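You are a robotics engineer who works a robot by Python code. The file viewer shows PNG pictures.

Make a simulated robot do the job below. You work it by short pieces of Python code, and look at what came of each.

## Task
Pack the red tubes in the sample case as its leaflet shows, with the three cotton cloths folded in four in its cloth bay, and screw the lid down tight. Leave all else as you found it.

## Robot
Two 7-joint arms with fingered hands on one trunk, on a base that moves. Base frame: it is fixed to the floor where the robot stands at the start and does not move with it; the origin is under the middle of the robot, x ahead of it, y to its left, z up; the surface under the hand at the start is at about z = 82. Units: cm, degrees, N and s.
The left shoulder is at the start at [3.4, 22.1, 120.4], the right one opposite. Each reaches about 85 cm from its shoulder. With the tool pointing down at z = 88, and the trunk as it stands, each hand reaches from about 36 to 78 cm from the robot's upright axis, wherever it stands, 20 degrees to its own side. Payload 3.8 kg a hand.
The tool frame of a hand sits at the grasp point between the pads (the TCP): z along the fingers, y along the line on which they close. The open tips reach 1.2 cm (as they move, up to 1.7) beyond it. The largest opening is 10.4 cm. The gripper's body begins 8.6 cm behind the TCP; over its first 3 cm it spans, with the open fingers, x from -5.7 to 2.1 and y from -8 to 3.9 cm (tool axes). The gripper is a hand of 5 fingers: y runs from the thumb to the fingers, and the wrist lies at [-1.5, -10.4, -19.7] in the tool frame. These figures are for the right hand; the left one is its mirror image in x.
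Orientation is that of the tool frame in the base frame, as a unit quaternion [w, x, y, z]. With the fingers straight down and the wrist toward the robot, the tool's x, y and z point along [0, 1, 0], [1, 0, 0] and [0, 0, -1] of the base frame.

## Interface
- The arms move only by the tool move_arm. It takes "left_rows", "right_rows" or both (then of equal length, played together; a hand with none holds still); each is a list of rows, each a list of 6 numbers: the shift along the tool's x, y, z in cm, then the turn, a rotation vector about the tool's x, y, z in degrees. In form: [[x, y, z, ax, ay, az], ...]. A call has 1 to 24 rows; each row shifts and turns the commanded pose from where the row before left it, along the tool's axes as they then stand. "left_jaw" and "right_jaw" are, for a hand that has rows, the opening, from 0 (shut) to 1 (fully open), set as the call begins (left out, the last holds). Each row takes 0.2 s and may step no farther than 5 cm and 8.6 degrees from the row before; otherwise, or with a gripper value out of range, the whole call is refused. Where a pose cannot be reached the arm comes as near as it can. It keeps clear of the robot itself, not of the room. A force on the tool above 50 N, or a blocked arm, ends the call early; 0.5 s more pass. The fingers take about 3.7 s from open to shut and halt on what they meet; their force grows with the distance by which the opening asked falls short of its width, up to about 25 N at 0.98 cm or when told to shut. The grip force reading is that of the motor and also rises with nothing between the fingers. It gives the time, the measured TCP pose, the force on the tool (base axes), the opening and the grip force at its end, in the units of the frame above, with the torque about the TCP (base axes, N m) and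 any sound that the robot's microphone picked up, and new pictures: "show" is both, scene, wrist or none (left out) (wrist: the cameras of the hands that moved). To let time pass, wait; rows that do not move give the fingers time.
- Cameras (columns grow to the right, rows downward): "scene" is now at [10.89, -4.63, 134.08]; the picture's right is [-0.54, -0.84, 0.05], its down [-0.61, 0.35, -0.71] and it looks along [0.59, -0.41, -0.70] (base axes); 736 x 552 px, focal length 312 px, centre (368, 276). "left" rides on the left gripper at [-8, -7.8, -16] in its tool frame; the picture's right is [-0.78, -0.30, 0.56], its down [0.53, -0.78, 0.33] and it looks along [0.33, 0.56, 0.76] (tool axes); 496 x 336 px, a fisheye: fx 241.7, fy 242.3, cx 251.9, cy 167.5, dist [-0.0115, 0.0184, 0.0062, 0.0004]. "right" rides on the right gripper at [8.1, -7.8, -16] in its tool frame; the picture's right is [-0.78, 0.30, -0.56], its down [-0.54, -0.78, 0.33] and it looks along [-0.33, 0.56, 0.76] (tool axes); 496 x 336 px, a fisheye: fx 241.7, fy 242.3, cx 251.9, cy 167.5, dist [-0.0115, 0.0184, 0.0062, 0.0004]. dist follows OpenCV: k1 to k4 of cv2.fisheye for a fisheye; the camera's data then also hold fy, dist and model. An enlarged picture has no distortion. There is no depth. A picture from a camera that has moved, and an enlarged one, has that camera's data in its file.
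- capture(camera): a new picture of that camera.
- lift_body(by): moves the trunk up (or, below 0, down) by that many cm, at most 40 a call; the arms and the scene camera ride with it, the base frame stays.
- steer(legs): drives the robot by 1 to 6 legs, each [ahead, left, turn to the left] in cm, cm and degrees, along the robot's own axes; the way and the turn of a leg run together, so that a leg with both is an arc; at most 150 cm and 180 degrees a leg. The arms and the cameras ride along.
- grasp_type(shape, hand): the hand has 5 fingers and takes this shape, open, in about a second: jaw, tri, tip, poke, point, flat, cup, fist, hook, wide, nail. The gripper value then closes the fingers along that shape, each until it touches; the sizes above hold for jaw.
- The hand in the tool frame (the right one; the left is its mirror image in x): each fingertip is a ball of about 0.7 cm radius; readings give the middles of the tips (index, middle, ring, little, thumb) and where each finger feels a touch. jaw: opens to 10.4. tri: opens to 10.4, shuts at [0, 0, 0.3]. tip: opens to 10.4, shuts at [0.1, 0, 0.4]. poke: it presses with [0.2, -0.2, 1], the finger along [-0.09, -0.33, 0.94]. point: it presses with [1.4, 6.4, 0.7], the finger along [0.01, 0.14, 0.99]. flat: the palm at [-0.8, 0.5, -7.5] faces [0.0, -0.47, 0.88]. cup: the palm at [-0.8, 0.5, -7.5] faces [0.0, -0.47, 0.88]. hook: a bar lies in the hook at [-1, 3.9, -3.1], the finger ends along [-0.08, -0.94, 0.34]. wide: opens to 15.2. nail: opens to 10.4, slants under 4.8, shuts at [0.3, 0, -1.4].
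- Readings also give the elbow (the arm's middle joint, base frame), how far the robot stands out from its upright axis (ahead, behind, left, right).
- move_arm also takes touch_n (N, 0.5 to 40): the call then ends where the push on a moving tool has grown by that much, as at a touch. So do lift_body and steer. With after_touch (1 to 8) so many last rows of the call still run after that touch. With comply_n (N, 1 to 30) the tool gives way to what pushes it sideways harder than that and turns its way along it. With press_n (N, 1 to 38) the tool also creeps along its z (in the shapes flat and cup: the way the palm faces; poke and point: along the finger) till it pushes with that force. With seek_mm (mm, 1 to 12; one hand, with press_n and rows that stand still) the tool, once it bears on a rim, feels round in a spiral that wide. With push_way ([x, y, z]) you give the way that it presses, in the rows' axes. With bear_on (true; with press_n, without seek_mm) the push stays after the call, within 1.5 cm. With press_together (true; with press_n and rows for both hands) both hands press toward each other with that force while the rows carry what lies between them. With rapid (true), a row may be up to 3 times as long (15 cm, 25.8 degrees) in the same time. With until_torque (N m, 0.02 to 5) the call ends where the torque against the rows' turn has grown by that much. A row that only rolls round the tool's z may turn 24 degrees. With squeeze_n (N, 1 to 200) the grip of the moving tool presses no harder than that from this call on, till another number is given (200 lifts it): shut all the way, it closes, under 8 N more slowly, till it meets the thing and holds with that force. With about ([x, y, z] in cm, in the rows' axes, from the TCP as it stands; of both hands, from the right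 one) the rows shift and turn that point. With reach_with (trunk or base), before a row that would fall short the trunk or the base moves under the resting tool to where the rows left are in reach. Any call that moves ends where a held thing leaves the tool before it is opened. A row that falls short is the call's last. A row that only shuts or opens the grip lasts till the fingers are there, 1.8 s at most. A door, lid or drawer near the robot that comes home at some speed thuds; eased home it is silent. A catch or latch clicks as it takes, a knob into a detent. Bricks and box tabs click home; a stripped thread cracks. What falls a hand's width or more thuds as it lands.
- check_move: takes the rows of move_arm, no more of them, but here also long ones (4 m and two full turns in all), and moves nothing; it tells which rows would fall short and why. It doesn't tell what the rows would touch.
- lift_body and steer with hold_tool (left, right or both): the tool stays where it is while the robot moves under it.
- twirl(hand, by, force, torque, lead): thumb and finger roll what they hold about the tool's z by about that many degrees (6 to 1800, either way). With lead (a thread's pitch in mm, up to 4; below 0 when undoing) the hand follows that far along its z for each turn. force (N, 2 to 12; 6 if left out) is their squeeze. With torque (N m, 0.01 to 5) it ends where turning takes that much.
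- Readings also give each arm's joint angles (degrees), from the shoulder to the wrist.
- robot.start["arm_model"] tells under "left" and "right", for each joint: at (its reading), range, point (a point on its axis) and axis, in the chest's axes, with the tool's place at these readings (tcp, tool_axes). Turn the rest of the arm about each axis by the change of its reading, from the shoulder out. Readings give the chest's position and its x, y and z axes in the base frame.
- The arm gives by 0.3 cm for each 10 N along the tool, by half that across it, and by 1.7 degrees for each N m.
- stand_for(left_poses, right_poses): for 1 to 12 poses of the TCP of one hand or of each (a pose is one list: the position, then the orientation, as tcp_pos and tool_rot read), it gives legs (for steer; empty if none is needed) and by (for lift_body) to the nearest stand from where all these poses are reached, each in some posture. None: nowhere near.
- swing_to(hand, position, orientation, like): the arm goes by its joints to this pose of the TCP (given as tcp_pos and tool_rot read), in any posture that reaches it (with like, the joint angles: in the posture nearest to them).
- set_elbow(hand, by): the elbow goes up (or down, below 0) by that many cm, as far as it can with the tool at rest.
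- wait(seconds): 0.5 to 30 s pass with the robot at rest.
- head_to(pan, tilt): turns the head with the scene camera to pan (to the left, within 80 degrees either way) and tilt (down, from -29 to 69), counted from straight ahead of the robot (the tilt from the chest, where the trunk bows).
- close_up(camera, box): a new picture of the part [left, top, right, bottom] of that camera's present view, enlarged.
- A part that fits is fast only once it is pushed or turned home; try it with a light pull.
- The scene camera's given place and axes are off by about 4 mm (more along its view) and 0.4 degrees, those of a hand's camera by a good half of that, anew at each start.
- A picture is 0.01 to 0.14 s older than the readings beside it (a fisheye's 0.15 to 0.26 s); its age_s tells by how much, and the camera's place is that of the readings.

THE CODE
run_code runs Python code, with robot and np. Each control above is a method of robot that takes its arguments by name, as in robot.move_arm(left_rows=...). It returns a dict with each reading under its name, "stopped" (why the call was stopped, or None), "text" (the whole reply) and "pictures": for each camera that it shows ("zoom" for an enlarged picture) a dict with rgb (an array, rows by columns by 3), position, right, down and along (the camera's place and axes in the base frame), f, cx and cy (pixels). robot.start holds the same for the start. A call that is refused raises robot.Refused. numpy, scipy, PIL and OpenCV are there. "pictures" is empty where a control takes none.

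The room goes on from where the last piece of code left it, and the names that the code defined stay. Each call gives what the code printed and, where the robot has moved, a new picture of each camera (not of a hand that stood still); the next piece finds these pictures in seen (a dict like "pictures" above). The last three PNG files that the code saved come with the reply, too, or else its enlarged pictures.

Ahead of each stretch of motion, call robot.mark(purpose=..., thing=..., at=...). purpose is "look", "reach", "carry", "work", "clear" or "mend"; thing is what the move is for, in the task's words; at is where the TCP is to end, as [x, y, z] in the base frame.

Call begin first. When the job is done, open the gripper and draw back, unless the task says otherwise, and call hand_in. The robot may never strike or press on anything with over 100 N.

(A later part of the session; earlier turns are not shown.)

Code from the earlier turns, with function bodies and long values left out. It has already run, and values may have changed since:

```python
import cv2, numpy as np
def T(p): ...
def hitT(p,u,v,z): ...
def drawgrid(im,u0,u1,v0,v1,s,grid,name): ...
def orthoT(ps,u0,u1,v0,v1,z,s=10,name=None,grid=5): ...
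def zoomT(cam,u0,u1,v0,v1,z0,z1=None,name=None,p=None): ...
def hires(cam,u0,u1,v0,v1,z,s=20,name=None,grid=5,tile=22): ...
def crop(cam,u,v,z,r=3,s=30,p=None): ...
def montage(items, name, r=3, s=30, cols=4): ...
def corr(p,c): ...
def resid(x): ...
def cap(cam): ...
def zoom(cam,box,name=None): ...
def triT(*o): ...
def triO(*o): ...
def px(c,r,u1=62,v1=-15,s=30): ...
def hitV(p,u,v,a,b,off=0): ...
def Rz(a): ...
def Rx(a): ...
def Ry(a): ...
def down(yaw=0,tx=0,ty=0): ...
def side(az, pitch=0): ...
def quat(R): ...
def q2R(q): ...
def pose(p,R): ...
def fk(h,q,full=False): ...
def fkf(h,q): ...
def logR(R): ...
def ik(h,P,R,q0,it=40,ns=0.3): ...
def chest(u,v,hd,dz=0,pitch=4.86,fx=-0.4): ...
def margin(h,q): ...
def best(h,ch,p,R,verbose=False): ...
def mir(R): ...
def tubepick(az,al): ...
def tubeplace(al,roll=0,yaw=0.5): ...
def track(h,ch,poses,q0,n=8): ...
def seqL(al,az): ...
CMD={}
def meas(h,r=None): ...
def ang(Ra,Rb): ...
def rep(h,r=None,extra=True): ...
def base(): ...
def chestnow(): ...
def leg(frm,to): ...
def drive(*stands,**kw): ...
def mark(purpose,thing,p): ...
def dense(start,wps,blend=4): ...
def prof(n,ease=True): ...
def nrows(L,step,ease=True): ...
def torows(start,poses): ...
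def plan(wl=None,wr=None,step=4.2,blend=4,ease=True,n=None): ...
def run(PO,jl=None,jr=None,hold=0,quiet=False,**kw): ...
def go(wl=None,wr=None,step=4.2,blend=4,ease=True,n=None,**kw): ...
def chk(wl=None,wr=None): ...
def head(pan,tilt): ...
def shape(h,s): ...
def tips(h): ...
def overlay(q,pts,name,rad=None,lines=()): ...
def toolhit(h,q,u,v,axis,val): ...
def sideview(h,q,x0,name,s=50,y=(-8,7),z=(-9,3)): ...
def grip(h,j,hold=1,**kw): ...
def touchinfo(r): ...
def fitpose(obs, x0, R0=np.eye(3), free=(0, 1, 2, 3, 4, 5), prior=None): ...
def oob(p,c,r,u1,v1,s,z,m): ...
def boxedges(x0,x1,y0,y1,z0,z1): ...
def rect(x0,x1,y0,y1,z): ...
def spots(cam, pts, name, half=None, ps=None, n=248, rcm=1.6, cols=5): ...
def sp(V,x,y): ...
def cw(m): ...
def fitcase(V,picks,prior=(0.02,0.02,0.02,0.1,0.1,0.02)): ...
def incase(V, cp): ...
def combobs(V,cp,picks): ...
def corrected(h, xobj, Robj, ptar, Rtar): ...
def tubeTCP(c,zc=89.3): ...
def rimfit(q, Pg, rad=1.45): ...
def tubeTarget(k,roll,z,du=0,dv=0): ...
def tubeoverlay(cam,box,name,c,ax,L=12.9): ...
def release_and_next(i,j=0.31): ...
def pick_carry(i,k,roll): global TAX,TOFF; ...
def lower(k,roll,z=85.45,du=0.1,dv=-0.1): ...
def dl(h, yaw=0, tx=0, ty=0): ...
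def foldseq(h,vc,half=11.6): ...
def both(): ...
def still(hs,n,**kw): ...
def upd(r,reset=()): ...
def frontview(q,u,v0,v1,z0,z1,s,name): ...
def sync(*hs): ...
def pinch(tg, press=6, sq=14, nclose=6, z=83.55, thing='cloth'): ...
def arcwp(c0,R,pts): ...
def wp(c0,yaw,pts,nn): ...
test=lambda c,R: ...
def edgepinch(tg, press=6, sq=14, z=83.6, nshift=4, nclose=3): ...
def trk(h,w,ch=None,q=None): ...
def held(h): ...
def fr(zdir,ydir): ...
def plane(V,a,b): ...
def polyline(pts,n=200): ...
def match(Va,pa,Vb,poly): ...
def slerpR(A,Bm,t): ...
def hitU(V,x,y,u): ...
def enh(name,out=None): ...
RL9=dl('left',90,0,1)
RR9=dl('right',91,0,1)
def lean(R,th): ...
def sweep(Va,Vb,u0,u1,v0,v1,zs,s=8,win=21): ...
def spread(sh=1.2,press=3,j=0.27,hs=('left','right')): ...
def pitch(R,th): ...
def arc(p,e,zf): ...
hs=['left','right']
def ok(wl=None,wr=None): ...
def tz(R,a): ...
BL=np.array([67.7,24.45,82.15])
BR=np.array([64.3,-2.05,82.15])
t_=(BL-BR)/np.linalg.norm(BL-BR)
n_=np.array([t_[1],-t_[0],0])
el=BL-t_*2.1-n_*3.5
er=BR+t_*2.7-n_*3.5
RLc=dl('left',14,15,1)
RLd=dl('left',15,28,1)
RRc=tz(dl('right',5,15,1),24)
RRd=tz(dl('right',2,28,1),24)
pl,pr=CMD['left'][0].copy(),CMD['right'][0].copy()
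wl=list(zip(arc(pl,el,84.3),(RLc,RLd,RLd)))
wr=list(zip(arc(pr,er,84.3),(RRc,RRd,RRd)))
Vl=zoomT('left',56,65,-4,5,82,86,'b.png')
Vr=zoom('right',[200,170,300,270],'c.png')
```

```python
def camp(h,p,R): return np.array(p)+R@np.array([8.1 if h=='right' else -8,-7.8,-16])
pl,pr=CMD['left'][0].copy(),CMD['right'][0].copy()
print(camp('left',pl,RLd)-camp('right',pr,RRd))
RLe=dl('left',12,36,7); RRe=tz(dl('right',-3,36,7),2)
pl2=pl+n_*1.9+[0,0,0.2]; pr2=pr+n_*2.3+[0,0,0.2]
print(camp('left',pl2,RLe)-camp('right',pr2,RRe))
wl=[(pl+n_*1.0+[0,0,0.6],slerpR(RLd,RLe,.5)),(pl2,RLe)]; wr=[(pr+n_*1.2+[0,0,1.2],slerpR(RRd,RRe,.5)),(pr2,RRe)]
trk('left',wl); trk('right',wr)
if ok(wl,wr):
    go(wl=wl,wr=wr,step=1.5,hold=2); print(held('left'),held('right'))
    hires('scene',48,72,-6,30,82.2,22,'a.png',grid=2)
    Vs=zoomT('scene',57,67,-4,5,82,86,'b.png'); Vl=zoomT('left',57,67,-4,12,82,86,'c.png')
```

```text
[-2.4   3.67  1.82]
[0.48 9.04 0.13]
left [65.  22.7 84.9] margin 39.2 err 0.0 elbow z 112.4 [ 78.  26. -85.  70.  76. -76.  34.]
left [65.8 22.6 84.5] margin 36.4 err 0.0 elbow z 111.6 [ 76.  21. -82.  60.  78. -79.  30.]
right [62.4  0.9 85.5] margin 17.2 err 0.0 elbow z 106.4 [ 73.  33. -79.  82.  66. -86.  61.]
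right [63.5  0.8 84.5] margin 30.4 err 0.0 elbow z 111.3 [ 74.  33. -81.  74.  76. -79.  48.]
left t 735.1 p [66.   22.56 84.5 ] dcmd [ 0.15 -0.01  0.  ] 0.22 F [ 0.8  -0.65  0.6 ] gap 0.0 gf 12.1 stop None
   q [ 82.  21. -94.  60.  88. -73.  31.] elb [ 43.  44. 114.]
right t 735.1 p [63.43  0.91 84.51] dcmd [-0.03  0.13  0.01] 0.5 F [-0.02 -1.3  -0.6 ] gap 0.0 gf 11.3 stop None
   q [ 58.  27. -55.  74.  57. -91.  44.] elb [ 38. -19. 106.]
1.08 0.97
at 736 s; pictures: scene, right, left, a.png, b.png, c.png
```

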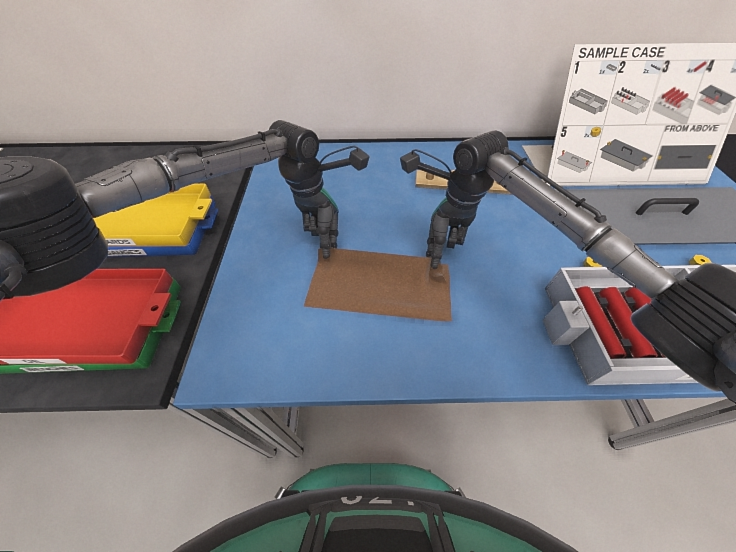

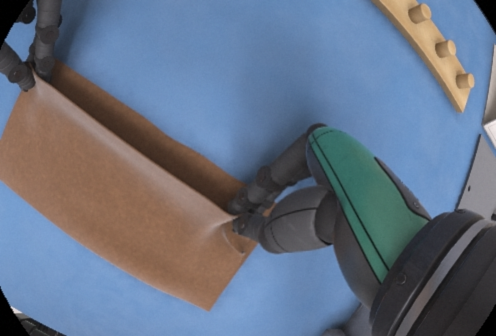

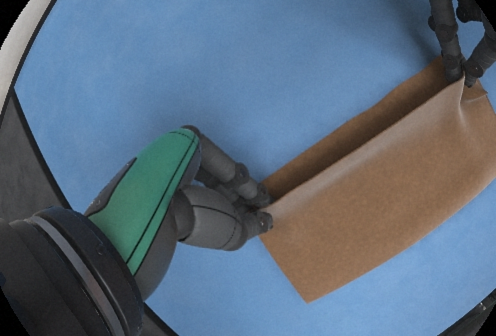

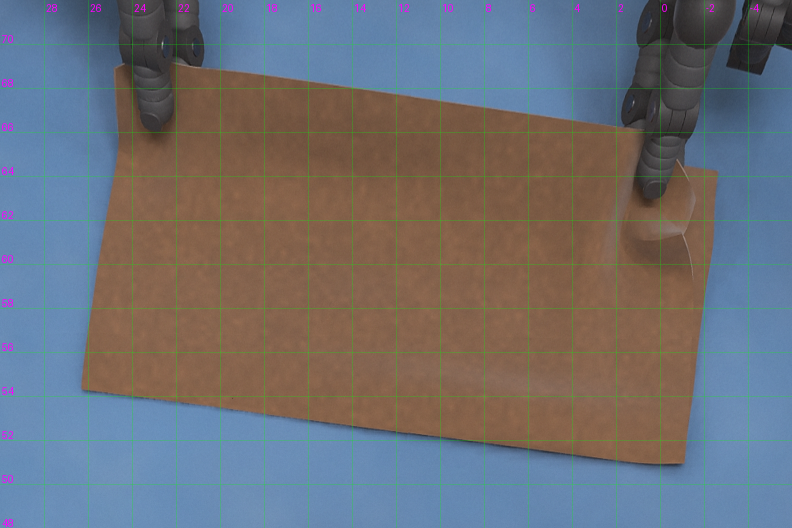

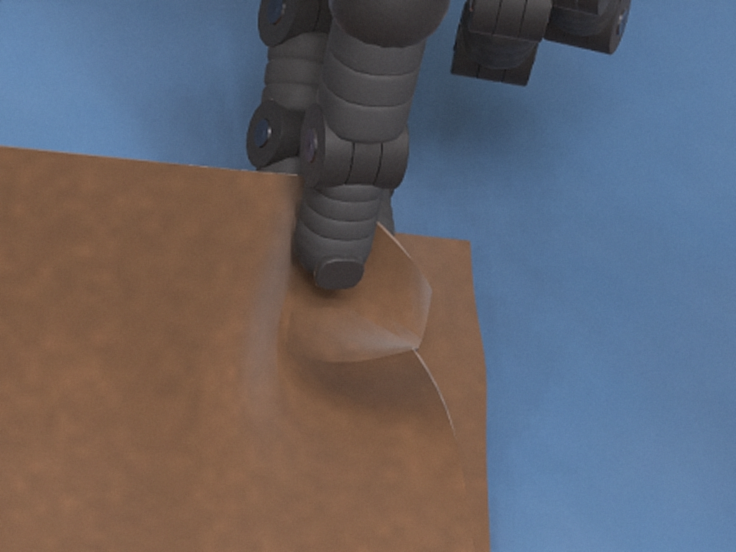

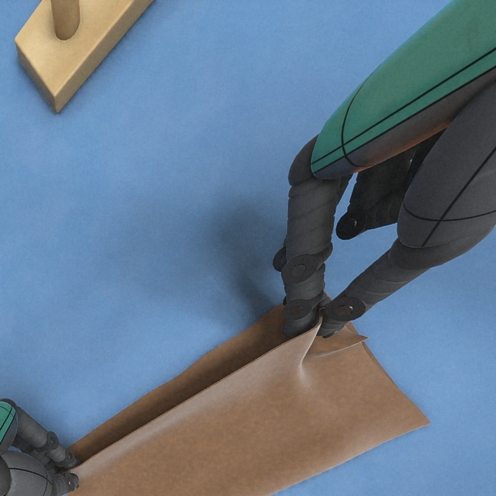

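```python
mark('clear','brown cloth',pr2+[3,-2,5])
still(['left','right'],3,jl=0.27,jr=0.27,quiet=True)
wl=[(pl2+[2.2,1.2,0.6],RLe),(pl2+[2.5,2.5,5],dl('left',20,25,5))]
wr=[(pr2+[2.2,-1.4,0.6],RRe),(pr2+[2.0,-2.5,5],dl('right',8,25,5))]
RLf=dl('left',97,0,1); RRf=dl('right',83,0,1)
wl2=[([66,18,92],dl('left',65,8,1)),([64.3,11.6,88],RLf)]; wr2=[([57,4,92],dl('right',55,8,1)),([54.2,12.3,88],RRf)]
trk('left',wl+wl2); trk('right',wr+wr2)
if ok(wl+wl2,wr+wr2):
    go(wl=wl,wr=wr,step=1.8,blend=1.5,quiet=True)
    hires('scene',48,72,-6,30,82.2,22,'a.png',grid=2)
    Vs=zoomT('scene',57,67,-4,5,82,86,'b.png')
```

```text
left [68.  23.8 85.1] margin 36.7 err 0.0 elbow z 112.5 [ 78.  18. -83.  51.  81. -78.  25.]
left [68.3 25.1 89.5] margin 37.0 err 0.0 elbow z 112.6 [ 79.  29. -80.  71.  76. -75.  24.]
left [66 18 92] margin 41.6 err 0.0 elbow z 112.0 [ 75.  31. -73.  83.  81. -66. -17.]
left [64.3 11.6 88. ] margin 40.8 err 0.0 elbow z 108.5 [ 68.  18. -68.  66.  93. -71. -59.]
right [65.7 -0.6 85.1] margin 25.0 err 0.0 elbow z 106.3 [ 70.  29. -71.  67.  70. -83.  42.]
right [65.5 -1.7 89.5] margin 32.5 err 0.0 elbow z 110.3 [ 75.  39. -76.  83.  72. -77.  36.]
right [57  4 92] margin 32.7 err 0.0 elbow z 112.6 [ 70.  51. -74. 111.  74. -63.   2.]
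right [54.2 12.3 88. ] margin 33.1 err 0.0 elbow z 108.2 [ 62.  41. -72. 105.  83. -58. -28.]
at 739 s; pictures: scene, right, left, a.png, b.png
```

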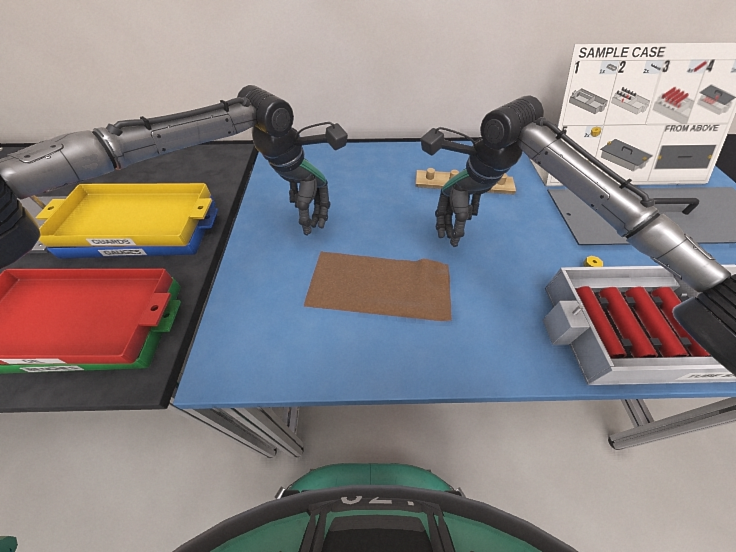

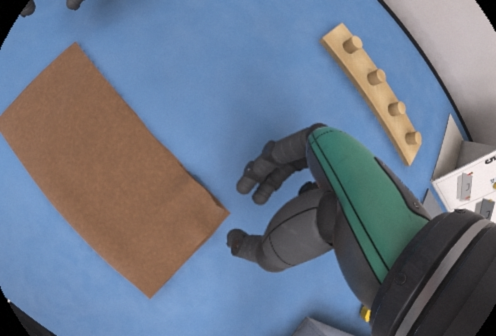

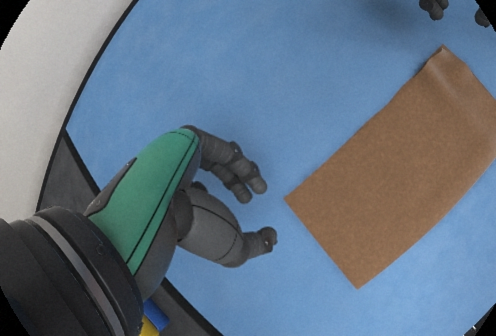

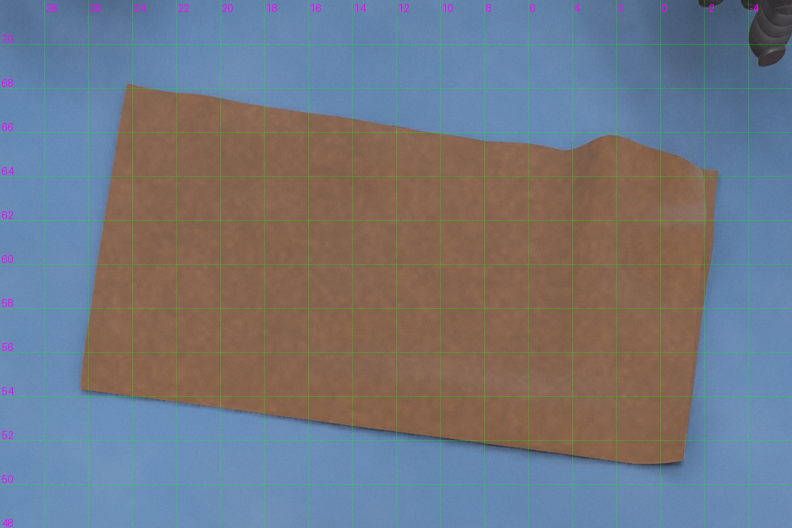

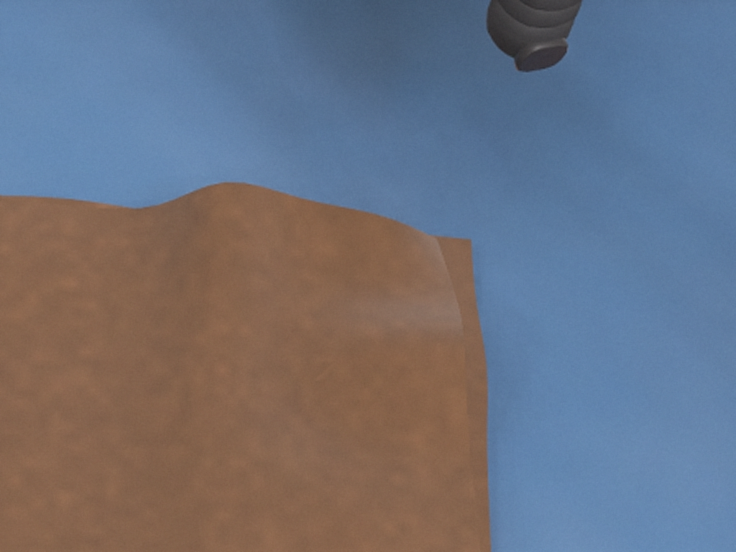

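```python
RLf=dl('left',97.5,0,1); RRf=dl('right',82.5,0,1)
pl=np.array([64.35,10.95,83.7]); pr=np.array([54.2,12.55,83.7])
wl=[([67,19,91.5],dl('left',65,8,1)),(pl+[0,0,3.5],RLf),(pl,RLf)]; wr=[([56,2,92],dl('right',55,8,1)),(pr+[0,-1,3.8],RRf),(pr,RRf)]
PO=plan(wl,wr,step=2.8,blend=2)
print(np.round([np.linalg.norm(camp('left',*a)-camp('right',*b)) for a,b in zip(PO['left'],PO['right'])],1))
print(np.round([a[0]-b[0] for a,b in zip(PO['left'],PO['right'])],1).tolist())
print(ok(wl,wr))
```

```text
[14.1 14.1 14.3 14.8 15.3 16.1 16.9 17.9 19.  20.1 21.2 21.5 21.2 20.8 20.4 20.  19.6 19.1 18.7 18.5]
[[3.3, 26.3, -0.0], [4.0, 25.4, -0.1], [4.7, 24.5, -0.1], [5.5, 23.5, -0.1], [6.2, 22.6, -0.2], [6.9, 21.7, -0.2], [7.7, 20.7, -0.2], [8.4, 19.8, -0.3], [9.1, 18.9, -0.3], [9.9, 17.9, -0.3], [10.5, 16.8, -0.6], [10.7, 14.7, -0.8], [10.6, 12.0, -0.7], [10.5, 9.3, -0.6], [10.4, 6.6, -0.5], [10.4, 3.9, -0.4], [10.3, 1.2, -0.2], [10.2, -0.8, 0.1], [10.1, -1.4, 0.1], [10.1, -1.6, 0.0]]
True
at 739 s; pictures: scene
```

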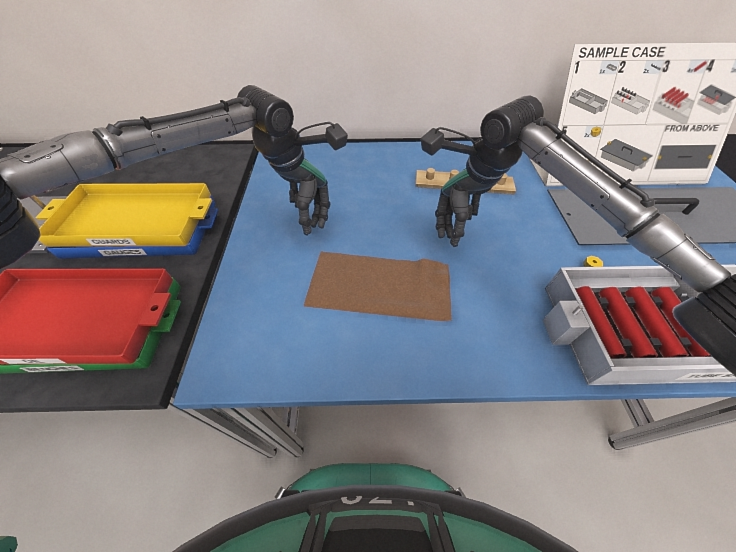

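```python
mark('reach','brown cloth',[64.35,10.95,83.2])
r=run(PO,jl=0.62,jr=0.62,quiet=True)
r=still(hs,4,press_n=8)
r=still(hs,5,jl=0.3,jr=0.3,press_n=8,squeeze_n=14,quiet=True)
r=still(hs,3,jl=0,jr=0,press_n=6,squeeze_n=14)
print(held('left'),held('right'))
hires('scene',48,72,-6,30,82.2,22,'a.png',grid=2); zoomT('left',58,68,5,24,82,86,'b.png')
```

```text
left t 744.9 p [64.45 10.9  83.24] dcmd [0. 0. 0.] 0.0 F [ 1.11 -0.09  8.2 ] gap 6.5 gf 0.0 stop None
   q [ 72.  16. -81.  59. 104. -61. -65.] elb [ 42.  41. 110.]
right t 744.9 p [54.17 12.72 83.06] dcmd [0. 0. 0.] 0.0 F [-0.56 -0.22  9.6 ] gap 6.42 gf 0.1 stop None
   q [ 45.  34. -59. 100.  71. -63. -34.] elb [ 33. -22. 102.]
left t 749.0 p [64.39 10.86 83.16] dcmd [0. 0. 0.] 0.0 F [ 0.3 -0.2  5.9] gap 0.95 gf 13.8 stop None
   q [ 72.  16. -81.  59. 104. -61. -65.] elb [ 42.  41. 109.]
right t 749.0 p [54.17 12.74 82.94] dcmd [0. 0. 0.] 0.0 F [-0.35  0.07  6.6 ] gap 1.05 gf 14.0 stop None
   q [ 45.  34. -59. 100.  71. -63. -34.] elb [ 33. -22. 102.]
1.8 1.39
at 749 s; pictures: scene, right, left, a.png, b.png
```

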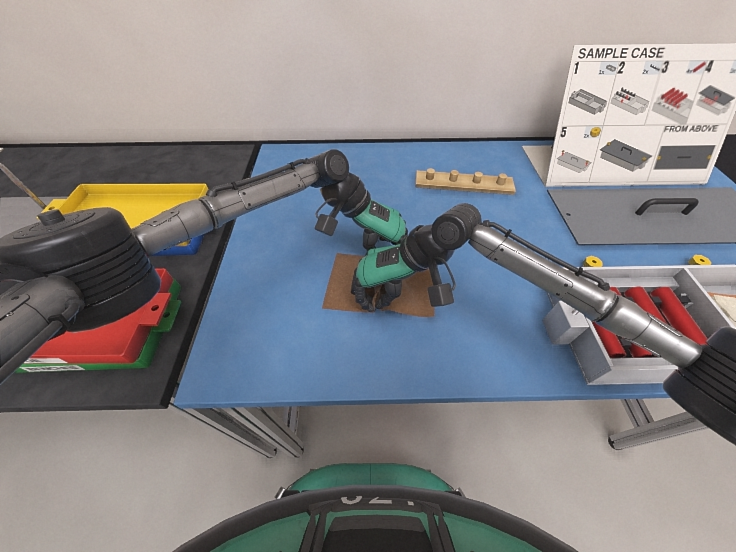

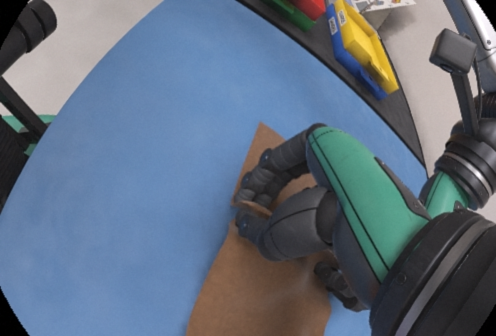

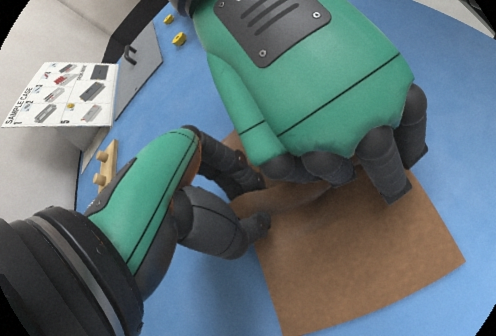

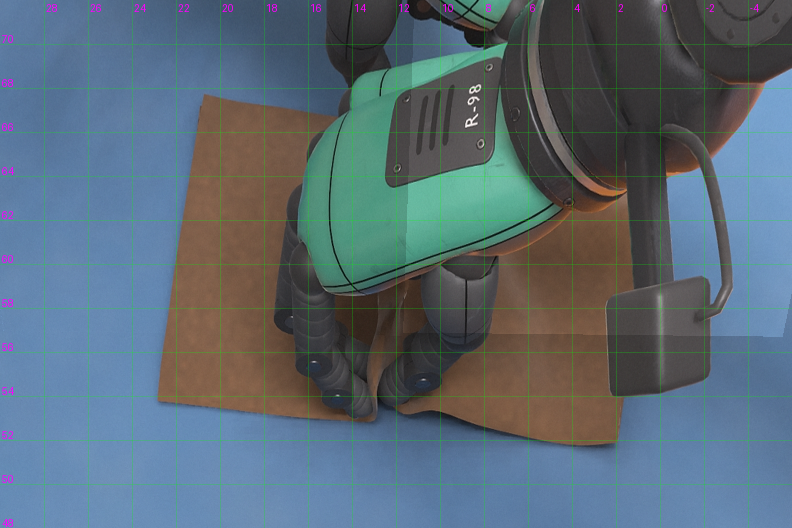

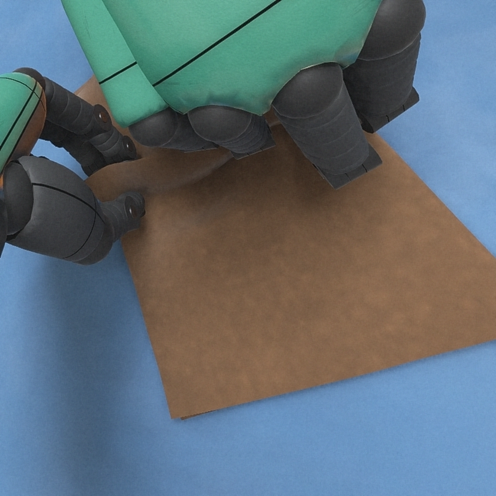

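```python
for h in hs: CMD[h]=(CMD[h][0]-[0,0,0.2],CMD[h][1])
wl=[([64.3,10.9,89],RLf),([64.2,14.0,97],slerpR(RLf,RL9,0.6)),([64.1,19,105],RL9)]
wr=[([54.25,12.7,88.8],RRf),([54.1,14.7,96.8],slerpR(RRf,RR9,0.6)),([54.0,19,104.8],RR9)]
if ok(wl,wr):
    mark('carry','brown cloth',[64.1,19,105])
    r=go(wl,wr,step=2.2,hold=2)
    print(held('left'),held('right'))
    Vs=zoomT('scene',48,69,11,27,90,106,'a.png'); Vr=zoom('right',[150,170,330,310],'b.png'); Vl=zoom('left',[230,130,420,280],'c.png')
```

```text
left t 752.3 p [ 64.28  19.05 104.92] dcmd [ 0.18  0.05 -0.08] 0.42 F [ 0.65 -0.28  0.  ] gap 0.7 gf 13.7 stop None
   q [ 88.  34. -74.  80. 109. -76. -46.] elb [ 41.  50. 118.]
right t 752.3 p [ 54.14  18.92 104.65] dcmd [ 0.14 -0.08 -0.15] 0.44 F [ 0.13 -0.59 -0.1 ] gap 0.4 gf 14.0 stop None
   q [ 68.  21. -52. 100.  84. -86. -23.] elb [ 41. -16. 110.]
1.75 1.34
at 753 s; pictures: scene, right, left, a.png, b.png, c.png
```

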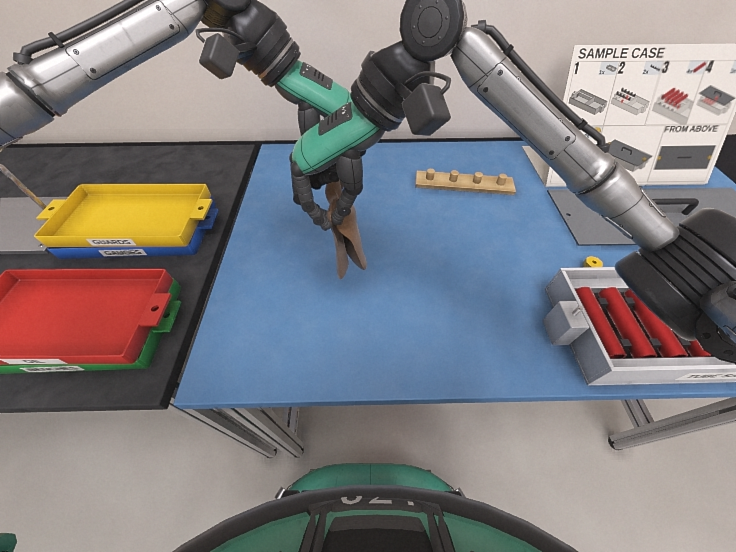

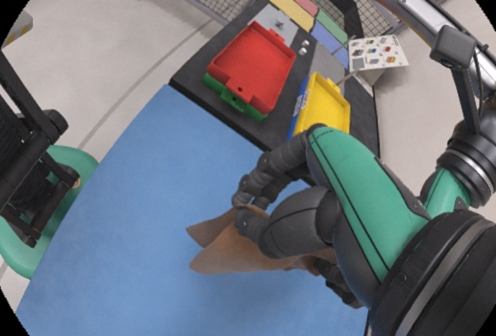

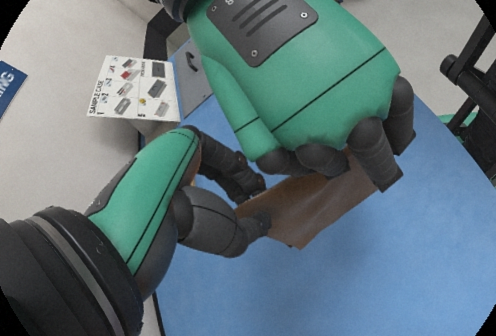

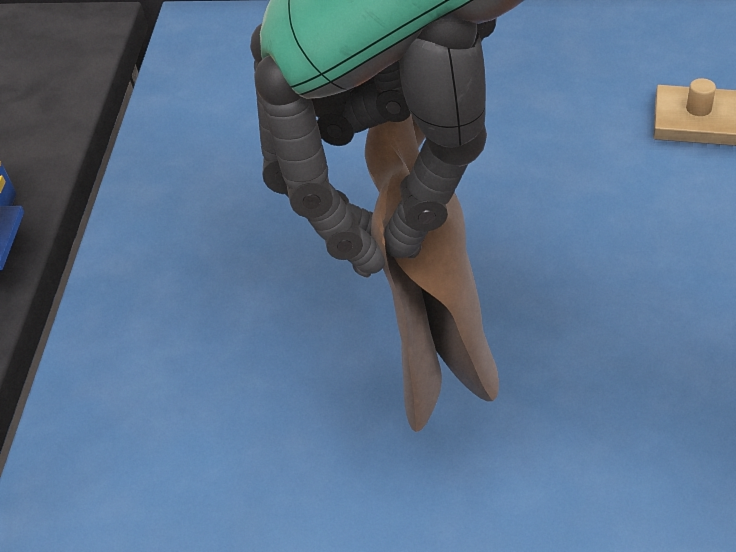

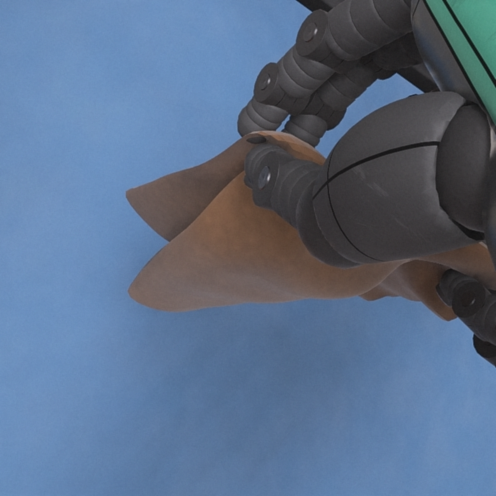

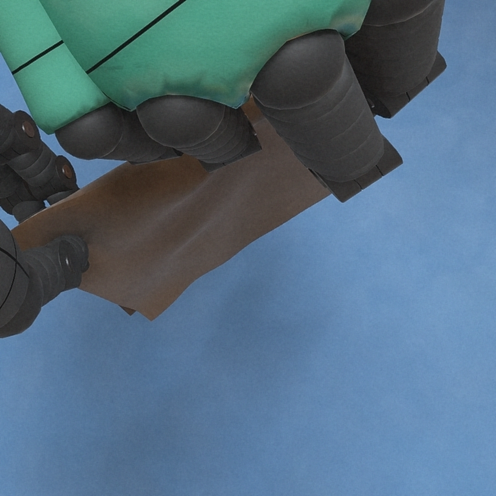

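```python
print('L near',triT((Vs,416,430),(Vr,126,192))); print('R near',triT((Vs,493,400),(Vr,128,292)))
for z in (93,94,95): print(z,hitT(Vl,151,321,z).round(1),hitT(Vl,131,315,z).round(1),hitT(Vr,371,301,z).round(1))
```

```text
L near (array([52.69, 18.48, 93.25]), array([0.09, 0.09]))
R near (array([55.21, 14.67, 92.37]), array([0.08, 0.08]))
93 [66.1 21.  93. ] [67.1 20.3 93. ] [68.9 19.7 93. ]
94 [65.8 21.3 94. ] [66.7 20.5 94. ] [68.1 19.4 94. ]
95 [65.4 21.5 95. ] [66.4 20.7 95. ] [67.3 19.1 95. ]
at 753 s; pictures: none, as the robot has not moved
```

```python
mark('carry','brown cloth',[53.6,-36.3,104.9])
r=drive((1.6,-41.0,0.0))
rep('left');rep('right'); print(held('left'),held('right'))
Z=zoomT('scene',38,60,-66,-26,84,104,'a.png')
```

```text
base [  1.18 -40.96  -0.7 ] stop None
left t 756.5 p [ 53.47 -35.9  104.88] dcmd [0. 0. 0.] 0.0 F [ 0.45 -0.04  0.1 ] gap 0.7 gf 14.4 stop None
   q [ 88.  34. -74.  80. 109. -76. -46.] elb [ 30.  -5. 119.]
right t 756.5 p [ 43.29 -36.   104.62] dcmd [0. 0. 0.] 0.0 F [ 0.06 -0.41 -0.1 ] gap 0.4 gf 14.0 stop None
   q [ 68.  21. -52. 100.  84. -86. -23.] elb [ 30. -72. 110.]
1.75 1.34
at 757 s; pictures: scene, right, left, a.png
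```

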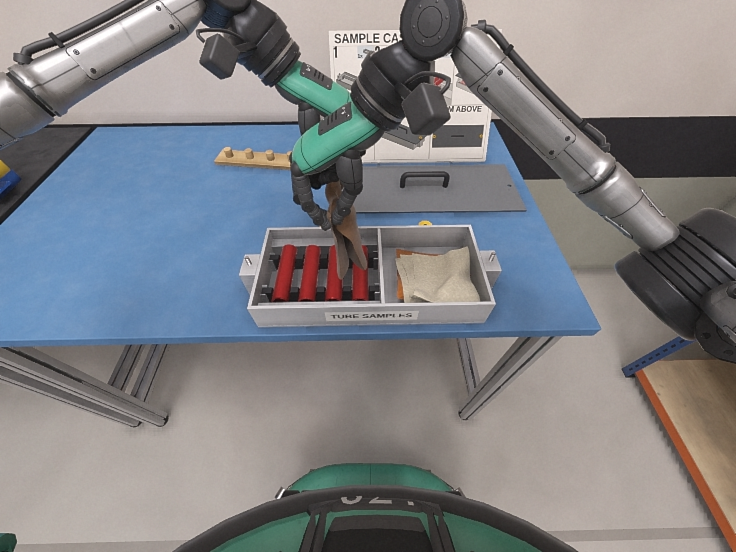

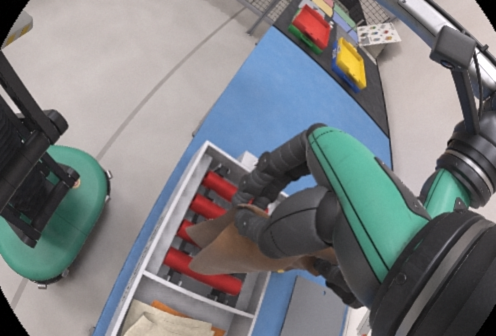

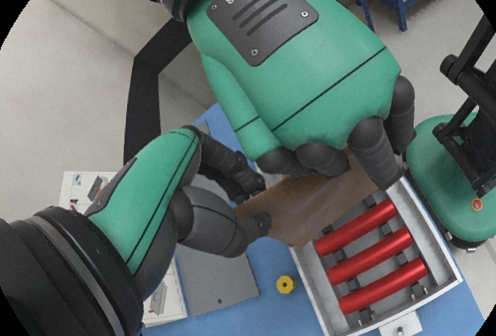

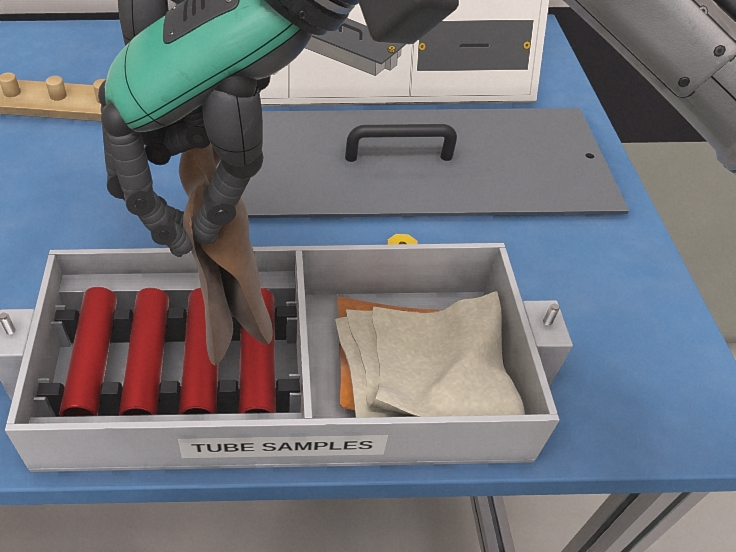

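```python
print([hitT(Z,*q,88.5).round(1) for q in [(299,250),(308,418),(500,248),(550,414)]])
uL,uR=53.7,43.55
path=[(-36.3,101,6),(-38.0,98.4,14),(-43,96.7,22),(-48,95,24),(-52,93.0,24)]
wl=[([uL,v,z],lean(RL9,th)) for v,z,th in path]; wr=[([uR,v,z-0.2],lean(RR9,th)) for v,z,th in path]
wl2=[([uL,-55.2,89.6],lean(RL9,13))]; wr2=[([uR,-55.2,89.6],lean(RR9,22))]
if ok(wl+wl2,wr+wr2):
    mark('carry','brown cloth',[uL,-55.2,89.6])
    r=go(wl,wr,step=1.8,hold=1)
    print(held('left'),held('right'))
    zoomT('scene',38,60,-66,-38,84,96,'a.png'); zoomT('left',40,58,-58,-41,84,90,'b.png')
```

```text
[array([ 58. , -43.2,  88.5]), array([ 40.2, -43.4,  88.5]), array([ 58.1, -61.4,  88.5]), array([ 40.4, -61.5,  88.5])]
left t 760.4 p [ 53.65 -52.04  93.04] dcmd [-0.05 -0.04  0.04] 0.19 F [ 0.84 -0.74  0.6 ] gap 0.45 gf 13.6 stop None
   q [ 88. -10. -88.  41.  92. -78. -39.] elb [ 33. -27. 117.]
right t 760.4 p [ 43.58 -52.08  92.81] dcmd [ 0.03 -0.08  0.01] 0.17 F [ 0.06 -0.95  0.6 ] gap 0.38 gf 14.1 stop None
   q [ 32.  47. -31. 101. 108. -71. -67.] elb [ 16. -83. 103.]
1.7 1.34
at 761 s; pictures: scene, right, left, a.png, b.png
```

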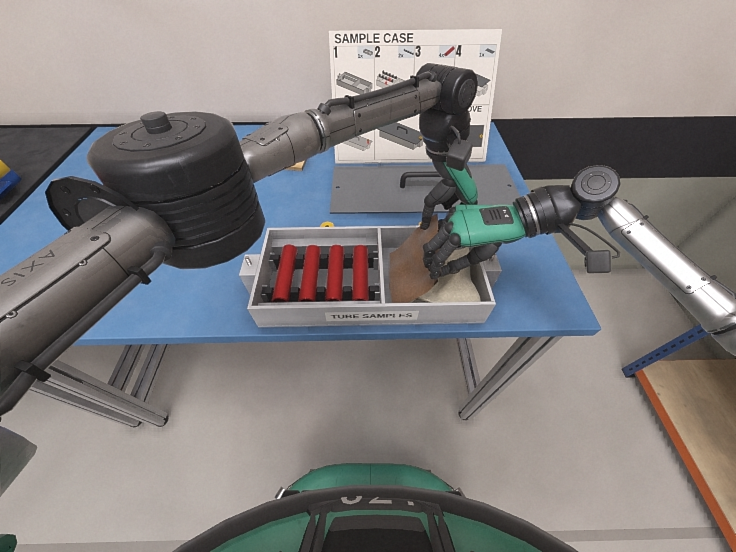

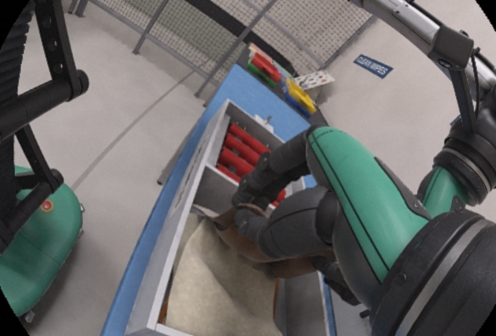

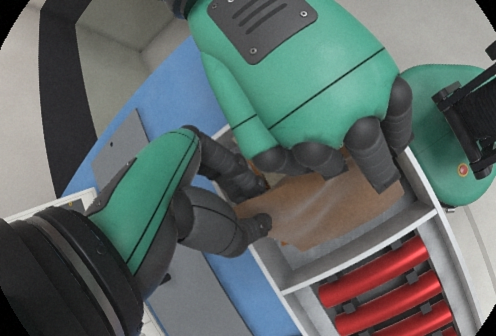

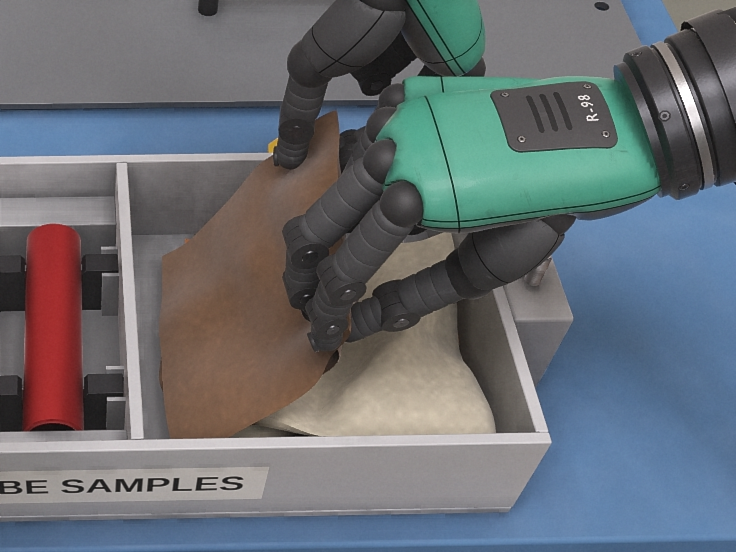

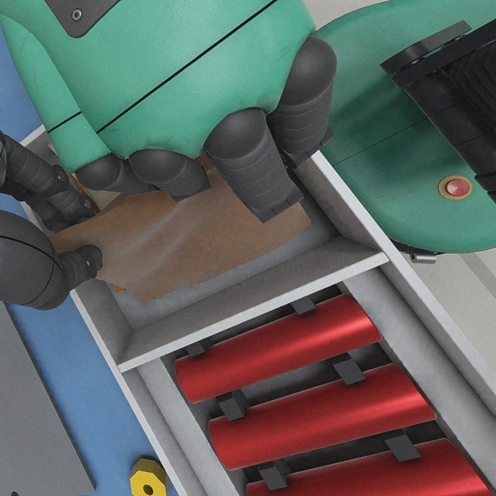

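```python
wl2=[([uL+0.3,-54.0,91.2],lean(RL9,16)),([uL+0.5,-55.3,89.2],lean(RL9,9))]; wr2=[([uR+0.3,-54.0,91.2],lean(RR9,23)),([uR+0.5,-55.3,89.4],lean(RR9,21))]
trk('left',wl2)
if ok(wl2,wr2):
    r=go(wl2,wr2,step=1.2,hold=1,touch_n=6)
    print(held('left'),held('right'))
    zoomT('scene',38,60,-66,-40,84,94,'a.png'); zoomT('left',40,58,-60,-43,84,90,'b.png'); zoomT('right',40,58,-62,-43,84,90,'c.png')
```

```text
left [ 54.  -54.   91.2] margin 13.5 err 0.0 elbow z 114.7 [ 82.  -9. -79.  41.  87. -73. -42.]
left [ 54.2 -55.3  89.2] margin 14.5 err 0.0 elbow z 112.6 [ 77.  -7. -75.  42.  86. -68. -46.]
left t 763.7 p [ 54.21 -55.34  89.22] dcmd [ 0.01 -0.04  0.02] 0.28 F [ 0.93 -0.17  0.6 ] gap 0.45 gf 14.5 stop None
   q [ 80.  -7. -82.  42.  94. -66. -46.] elb [ 33. -25. 114.]
right t 763.7 p [ 44.07 -55.42  89.45] dcmd [ 0.02 -0.12  0.05] 0.11 F [-0.22 -1.06  0.7 ] gap 0.38 gf 14.2 stop None
   q [ 30.  48. -31.  96. 108. -74. -72.] elb [ 15. -84. 103.]
1.54 1.34
at 764 s; pictures: scene, right, left, a.png, b.png, c.png
```

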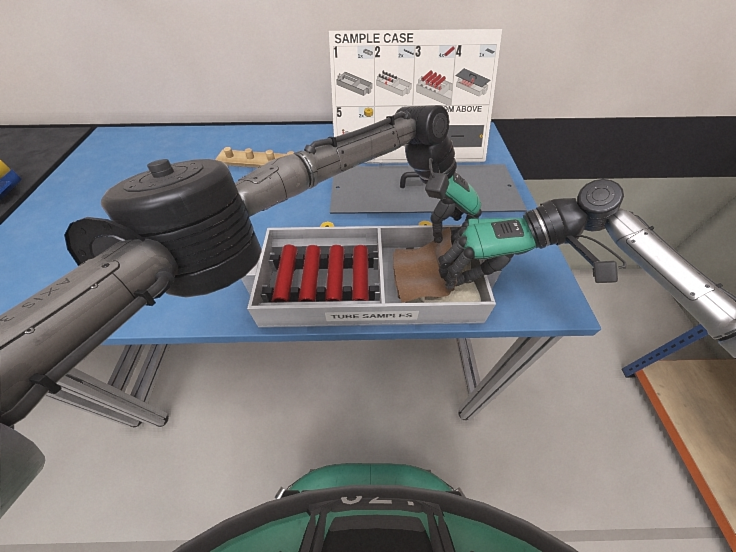

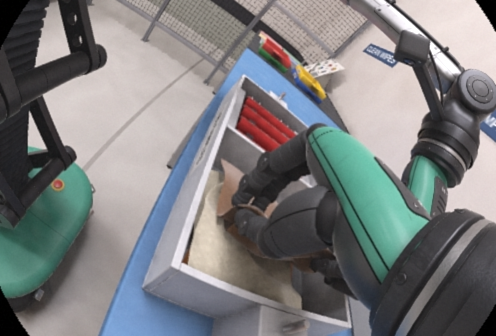

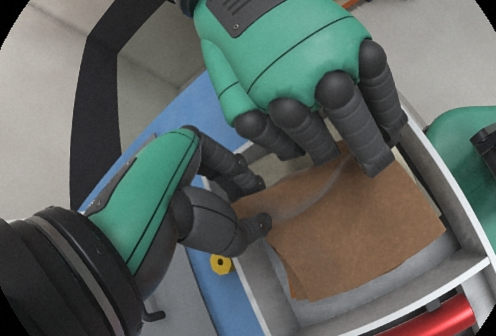

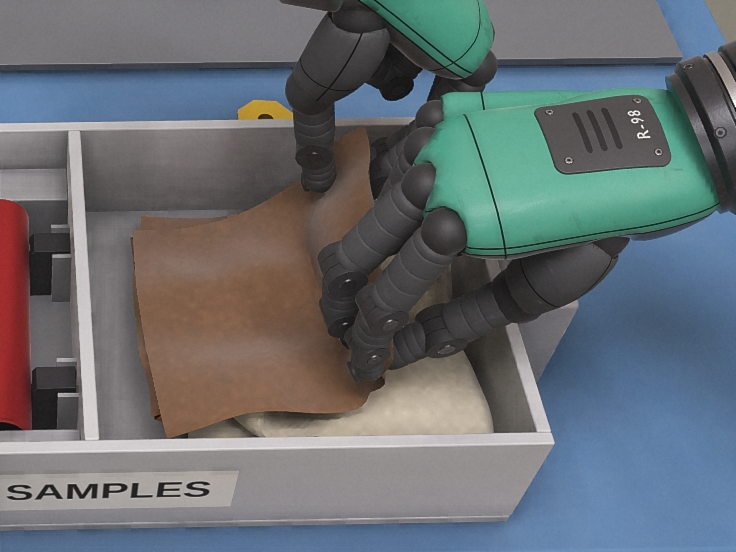

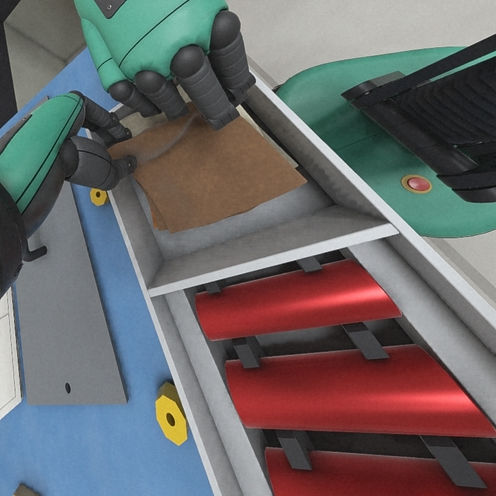

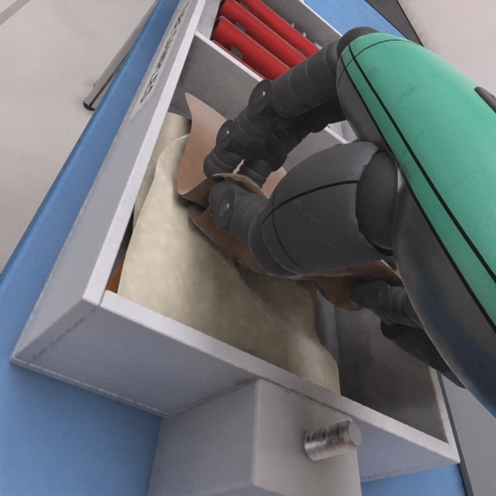

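```python
mark('clear','brown cloth',[50,-40,102])
r=still(hs,3,jl=0.18,jr=0.18,quiet=True)
wl=[([54.1,-56.2,91.0],lean(RL9,9)),([54.0,-57.2,93.5],lean(RL9,9)),([52.5,-50,100],dl('left',80)),([48,-30,102],dl('left',45))]
wr=[([44.05,-56.2,91.2],lean(RR9,20)),([44.05,-57.2,93.7],lean(RR9,18)),([43.5,-61,99],dl('right',70)),([44,-66,102],dl('right',35))]
trk('left',wl)
PO=plan(wl,wr,step=1.9,blend=2)
print(np.round([a[0]-b[0] for a,b in zip(PO['left'],PO['right'])],1)[:10].tolist())
# keep both hands in step: one waypoint list, same pace
def together(wl,wr,ns):
    PO={'left':[],'right':[]}
    for h,w in (('left',wl),('right',wr)):
        pts=[CMD[h]]+[(np.array(p,float),R) for p,R in w]
        for (a,b,n) in zip(pts[:-1],pts[1:],ns):
            for k in range(1,n+1): PO[h].append((a[0]+(b[0]-a[0])*k/n,slerpR(a[1],b[1],k/n)))
    return PO
PO=together(wl,wr,[2,2,4,6])
if ok(wl,wr):
    r=run(PO,hold=1)
    Vs=zoomT('scene',38,60,-66,-40,83,90,'a.png'); Vl=zoomT('left',40,58,-61,-43,83,88,'b.png'); Vr=zoomT('right',40,58,-62,-43,83,88,'c.png')
```

```text
left [ 54.1 -56.2  91. ] margin 14.5 err 0.0 elbow z 113.5 [ 79.  -8. -76.  42.  88. -69. -45.]
left [ 54.  -57.2  93.5] margin 12.9 err 0.0 elbow z 113.8 [ 82. -10. -75.  41.  88. -71. -43.]
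left [ 52.5 -50.  100. ] margin 17.4 err 0.0 elbow z 113.9 [ 79.  16. -70.  79.  86. -67. -23.]
left [ 48 -30 102] margin 25.9 err 0.0 elbow z 113.7 [ 75.  58. -66. 118.  75. -65.  14.]
[[10.1, 0.0, -0.3], [10.0, 0.1, -0.5], [10.0, 0.2, -0.5], [9.9, 1.2, -0.1], [9.7, 2.8, 0.3], [9.5, 4.4, 0.8], [9.3, 6.1, 1.2], [9.1, 7.7, 1.7], [8.9, 9.4, 2.0], [8.7, 11.3, 1.9]]
left t 768.5 p [ 47.98 -30.06 101.96] dcmd [-0.02 -0.06 -0.04] 0.28 F [ 0.8  -0.11  0.2 ] gap 1.88 gf 0.1 stop None
   q [ 88.  60. -80. 118.  79. -59.  16.] elb [ 22.   5. 119.]
right t 768.5 p [ 43.97 -66.07 102.01] dcmd [-0.03 -0.07  0.01] 0.3 F [-0.19 -0.07 -0.2 ] gap 1.98 gf 0.1 stop None
   q [ 34.  80. -24. 126.  84. -62.   4.] elb [  9. -92. 117.]
at 768 s; pictures: scene, right, left, a.png, b.png, c.png
```

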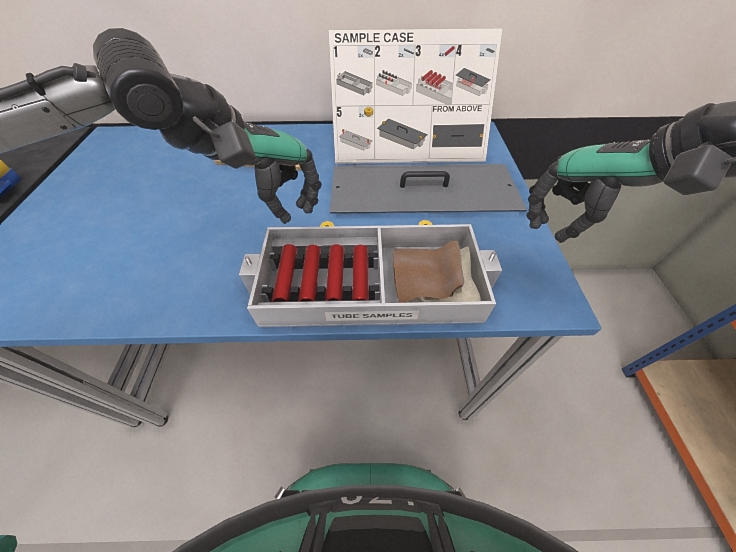

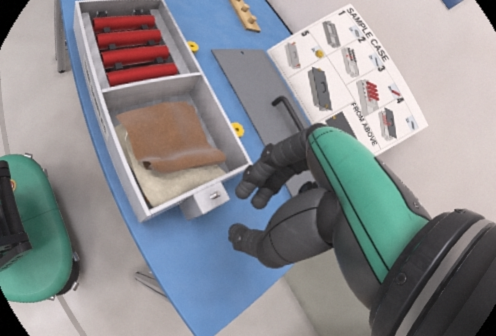

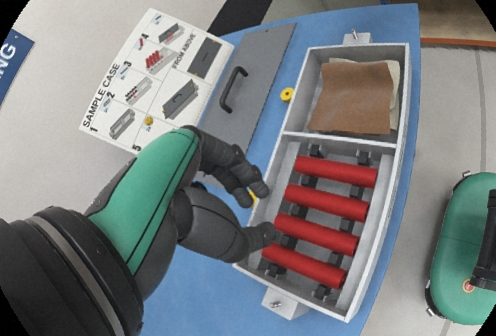

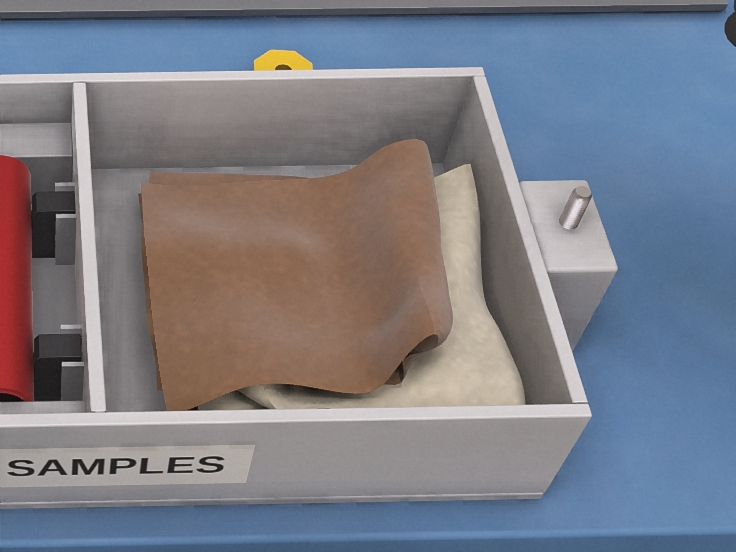

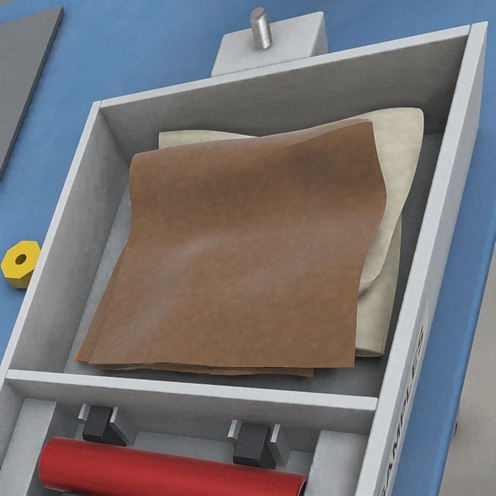

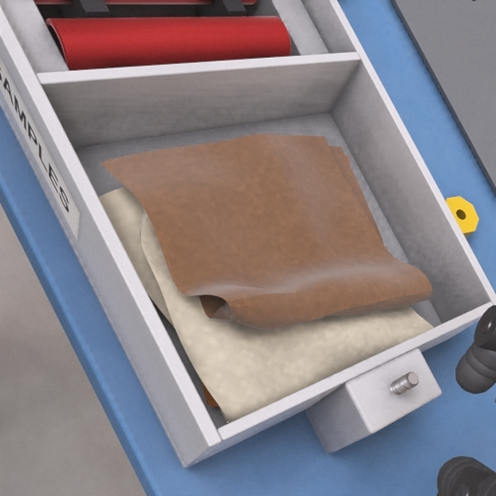

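```python
print(triT((Vs,437,336),(Vl,372,121),(Vr,199,296)))
print(triT((Vs,422,141),(Vl,133,155),(Vr,428,275)))
print(triT((Vs,167,411),(Vl,354,367),(Vr,103,161)))
print(triT((Vs,151,172),(Vl,77,360),(Vr,345,148)))
print(triT((Vs,470,164),(Vl,159,133),(Vr,433,327)))
for q in [(250,143),(300,131)]: print(match(Vl,q,Vr,[(199,296),(250,293),(300,288),(350,280),(400,266)]))
Z=zoomT('scene',72,86,-64,-46,82,88,'a.png'); Zl=zoomT('left',72,86,-64,-46,82,88,'b.png'); Zr=zoomT('right',72,86,-64,-46,82,88,'c.png')
```

```text
(array([ 42.3 , -55.93,  90.13]), array([0.35, 0.4 , 0.44]))
(array([ 55.18, -58.22,  87.51]), array([0.42, 0.25, 0.31]))
(array([ 41.82, -46.26,  85.72]), array([0.13, 0.29, 0.18]))
(array([ 56.97, -46.7 ,  83.31]), array([0.12, 0.35, 0.26]))
(array([ 54.98, -60.97,  85.91]), array([0.21, 0.21, 0.13]))
(array([ 48.1, -56.7,  88.6]), np.float64(0.01))
(array([ 45.7, -56.5,  89.3]), np.float64(0.01))
at 768 s; pictures: a.png, b.png, c.png
```

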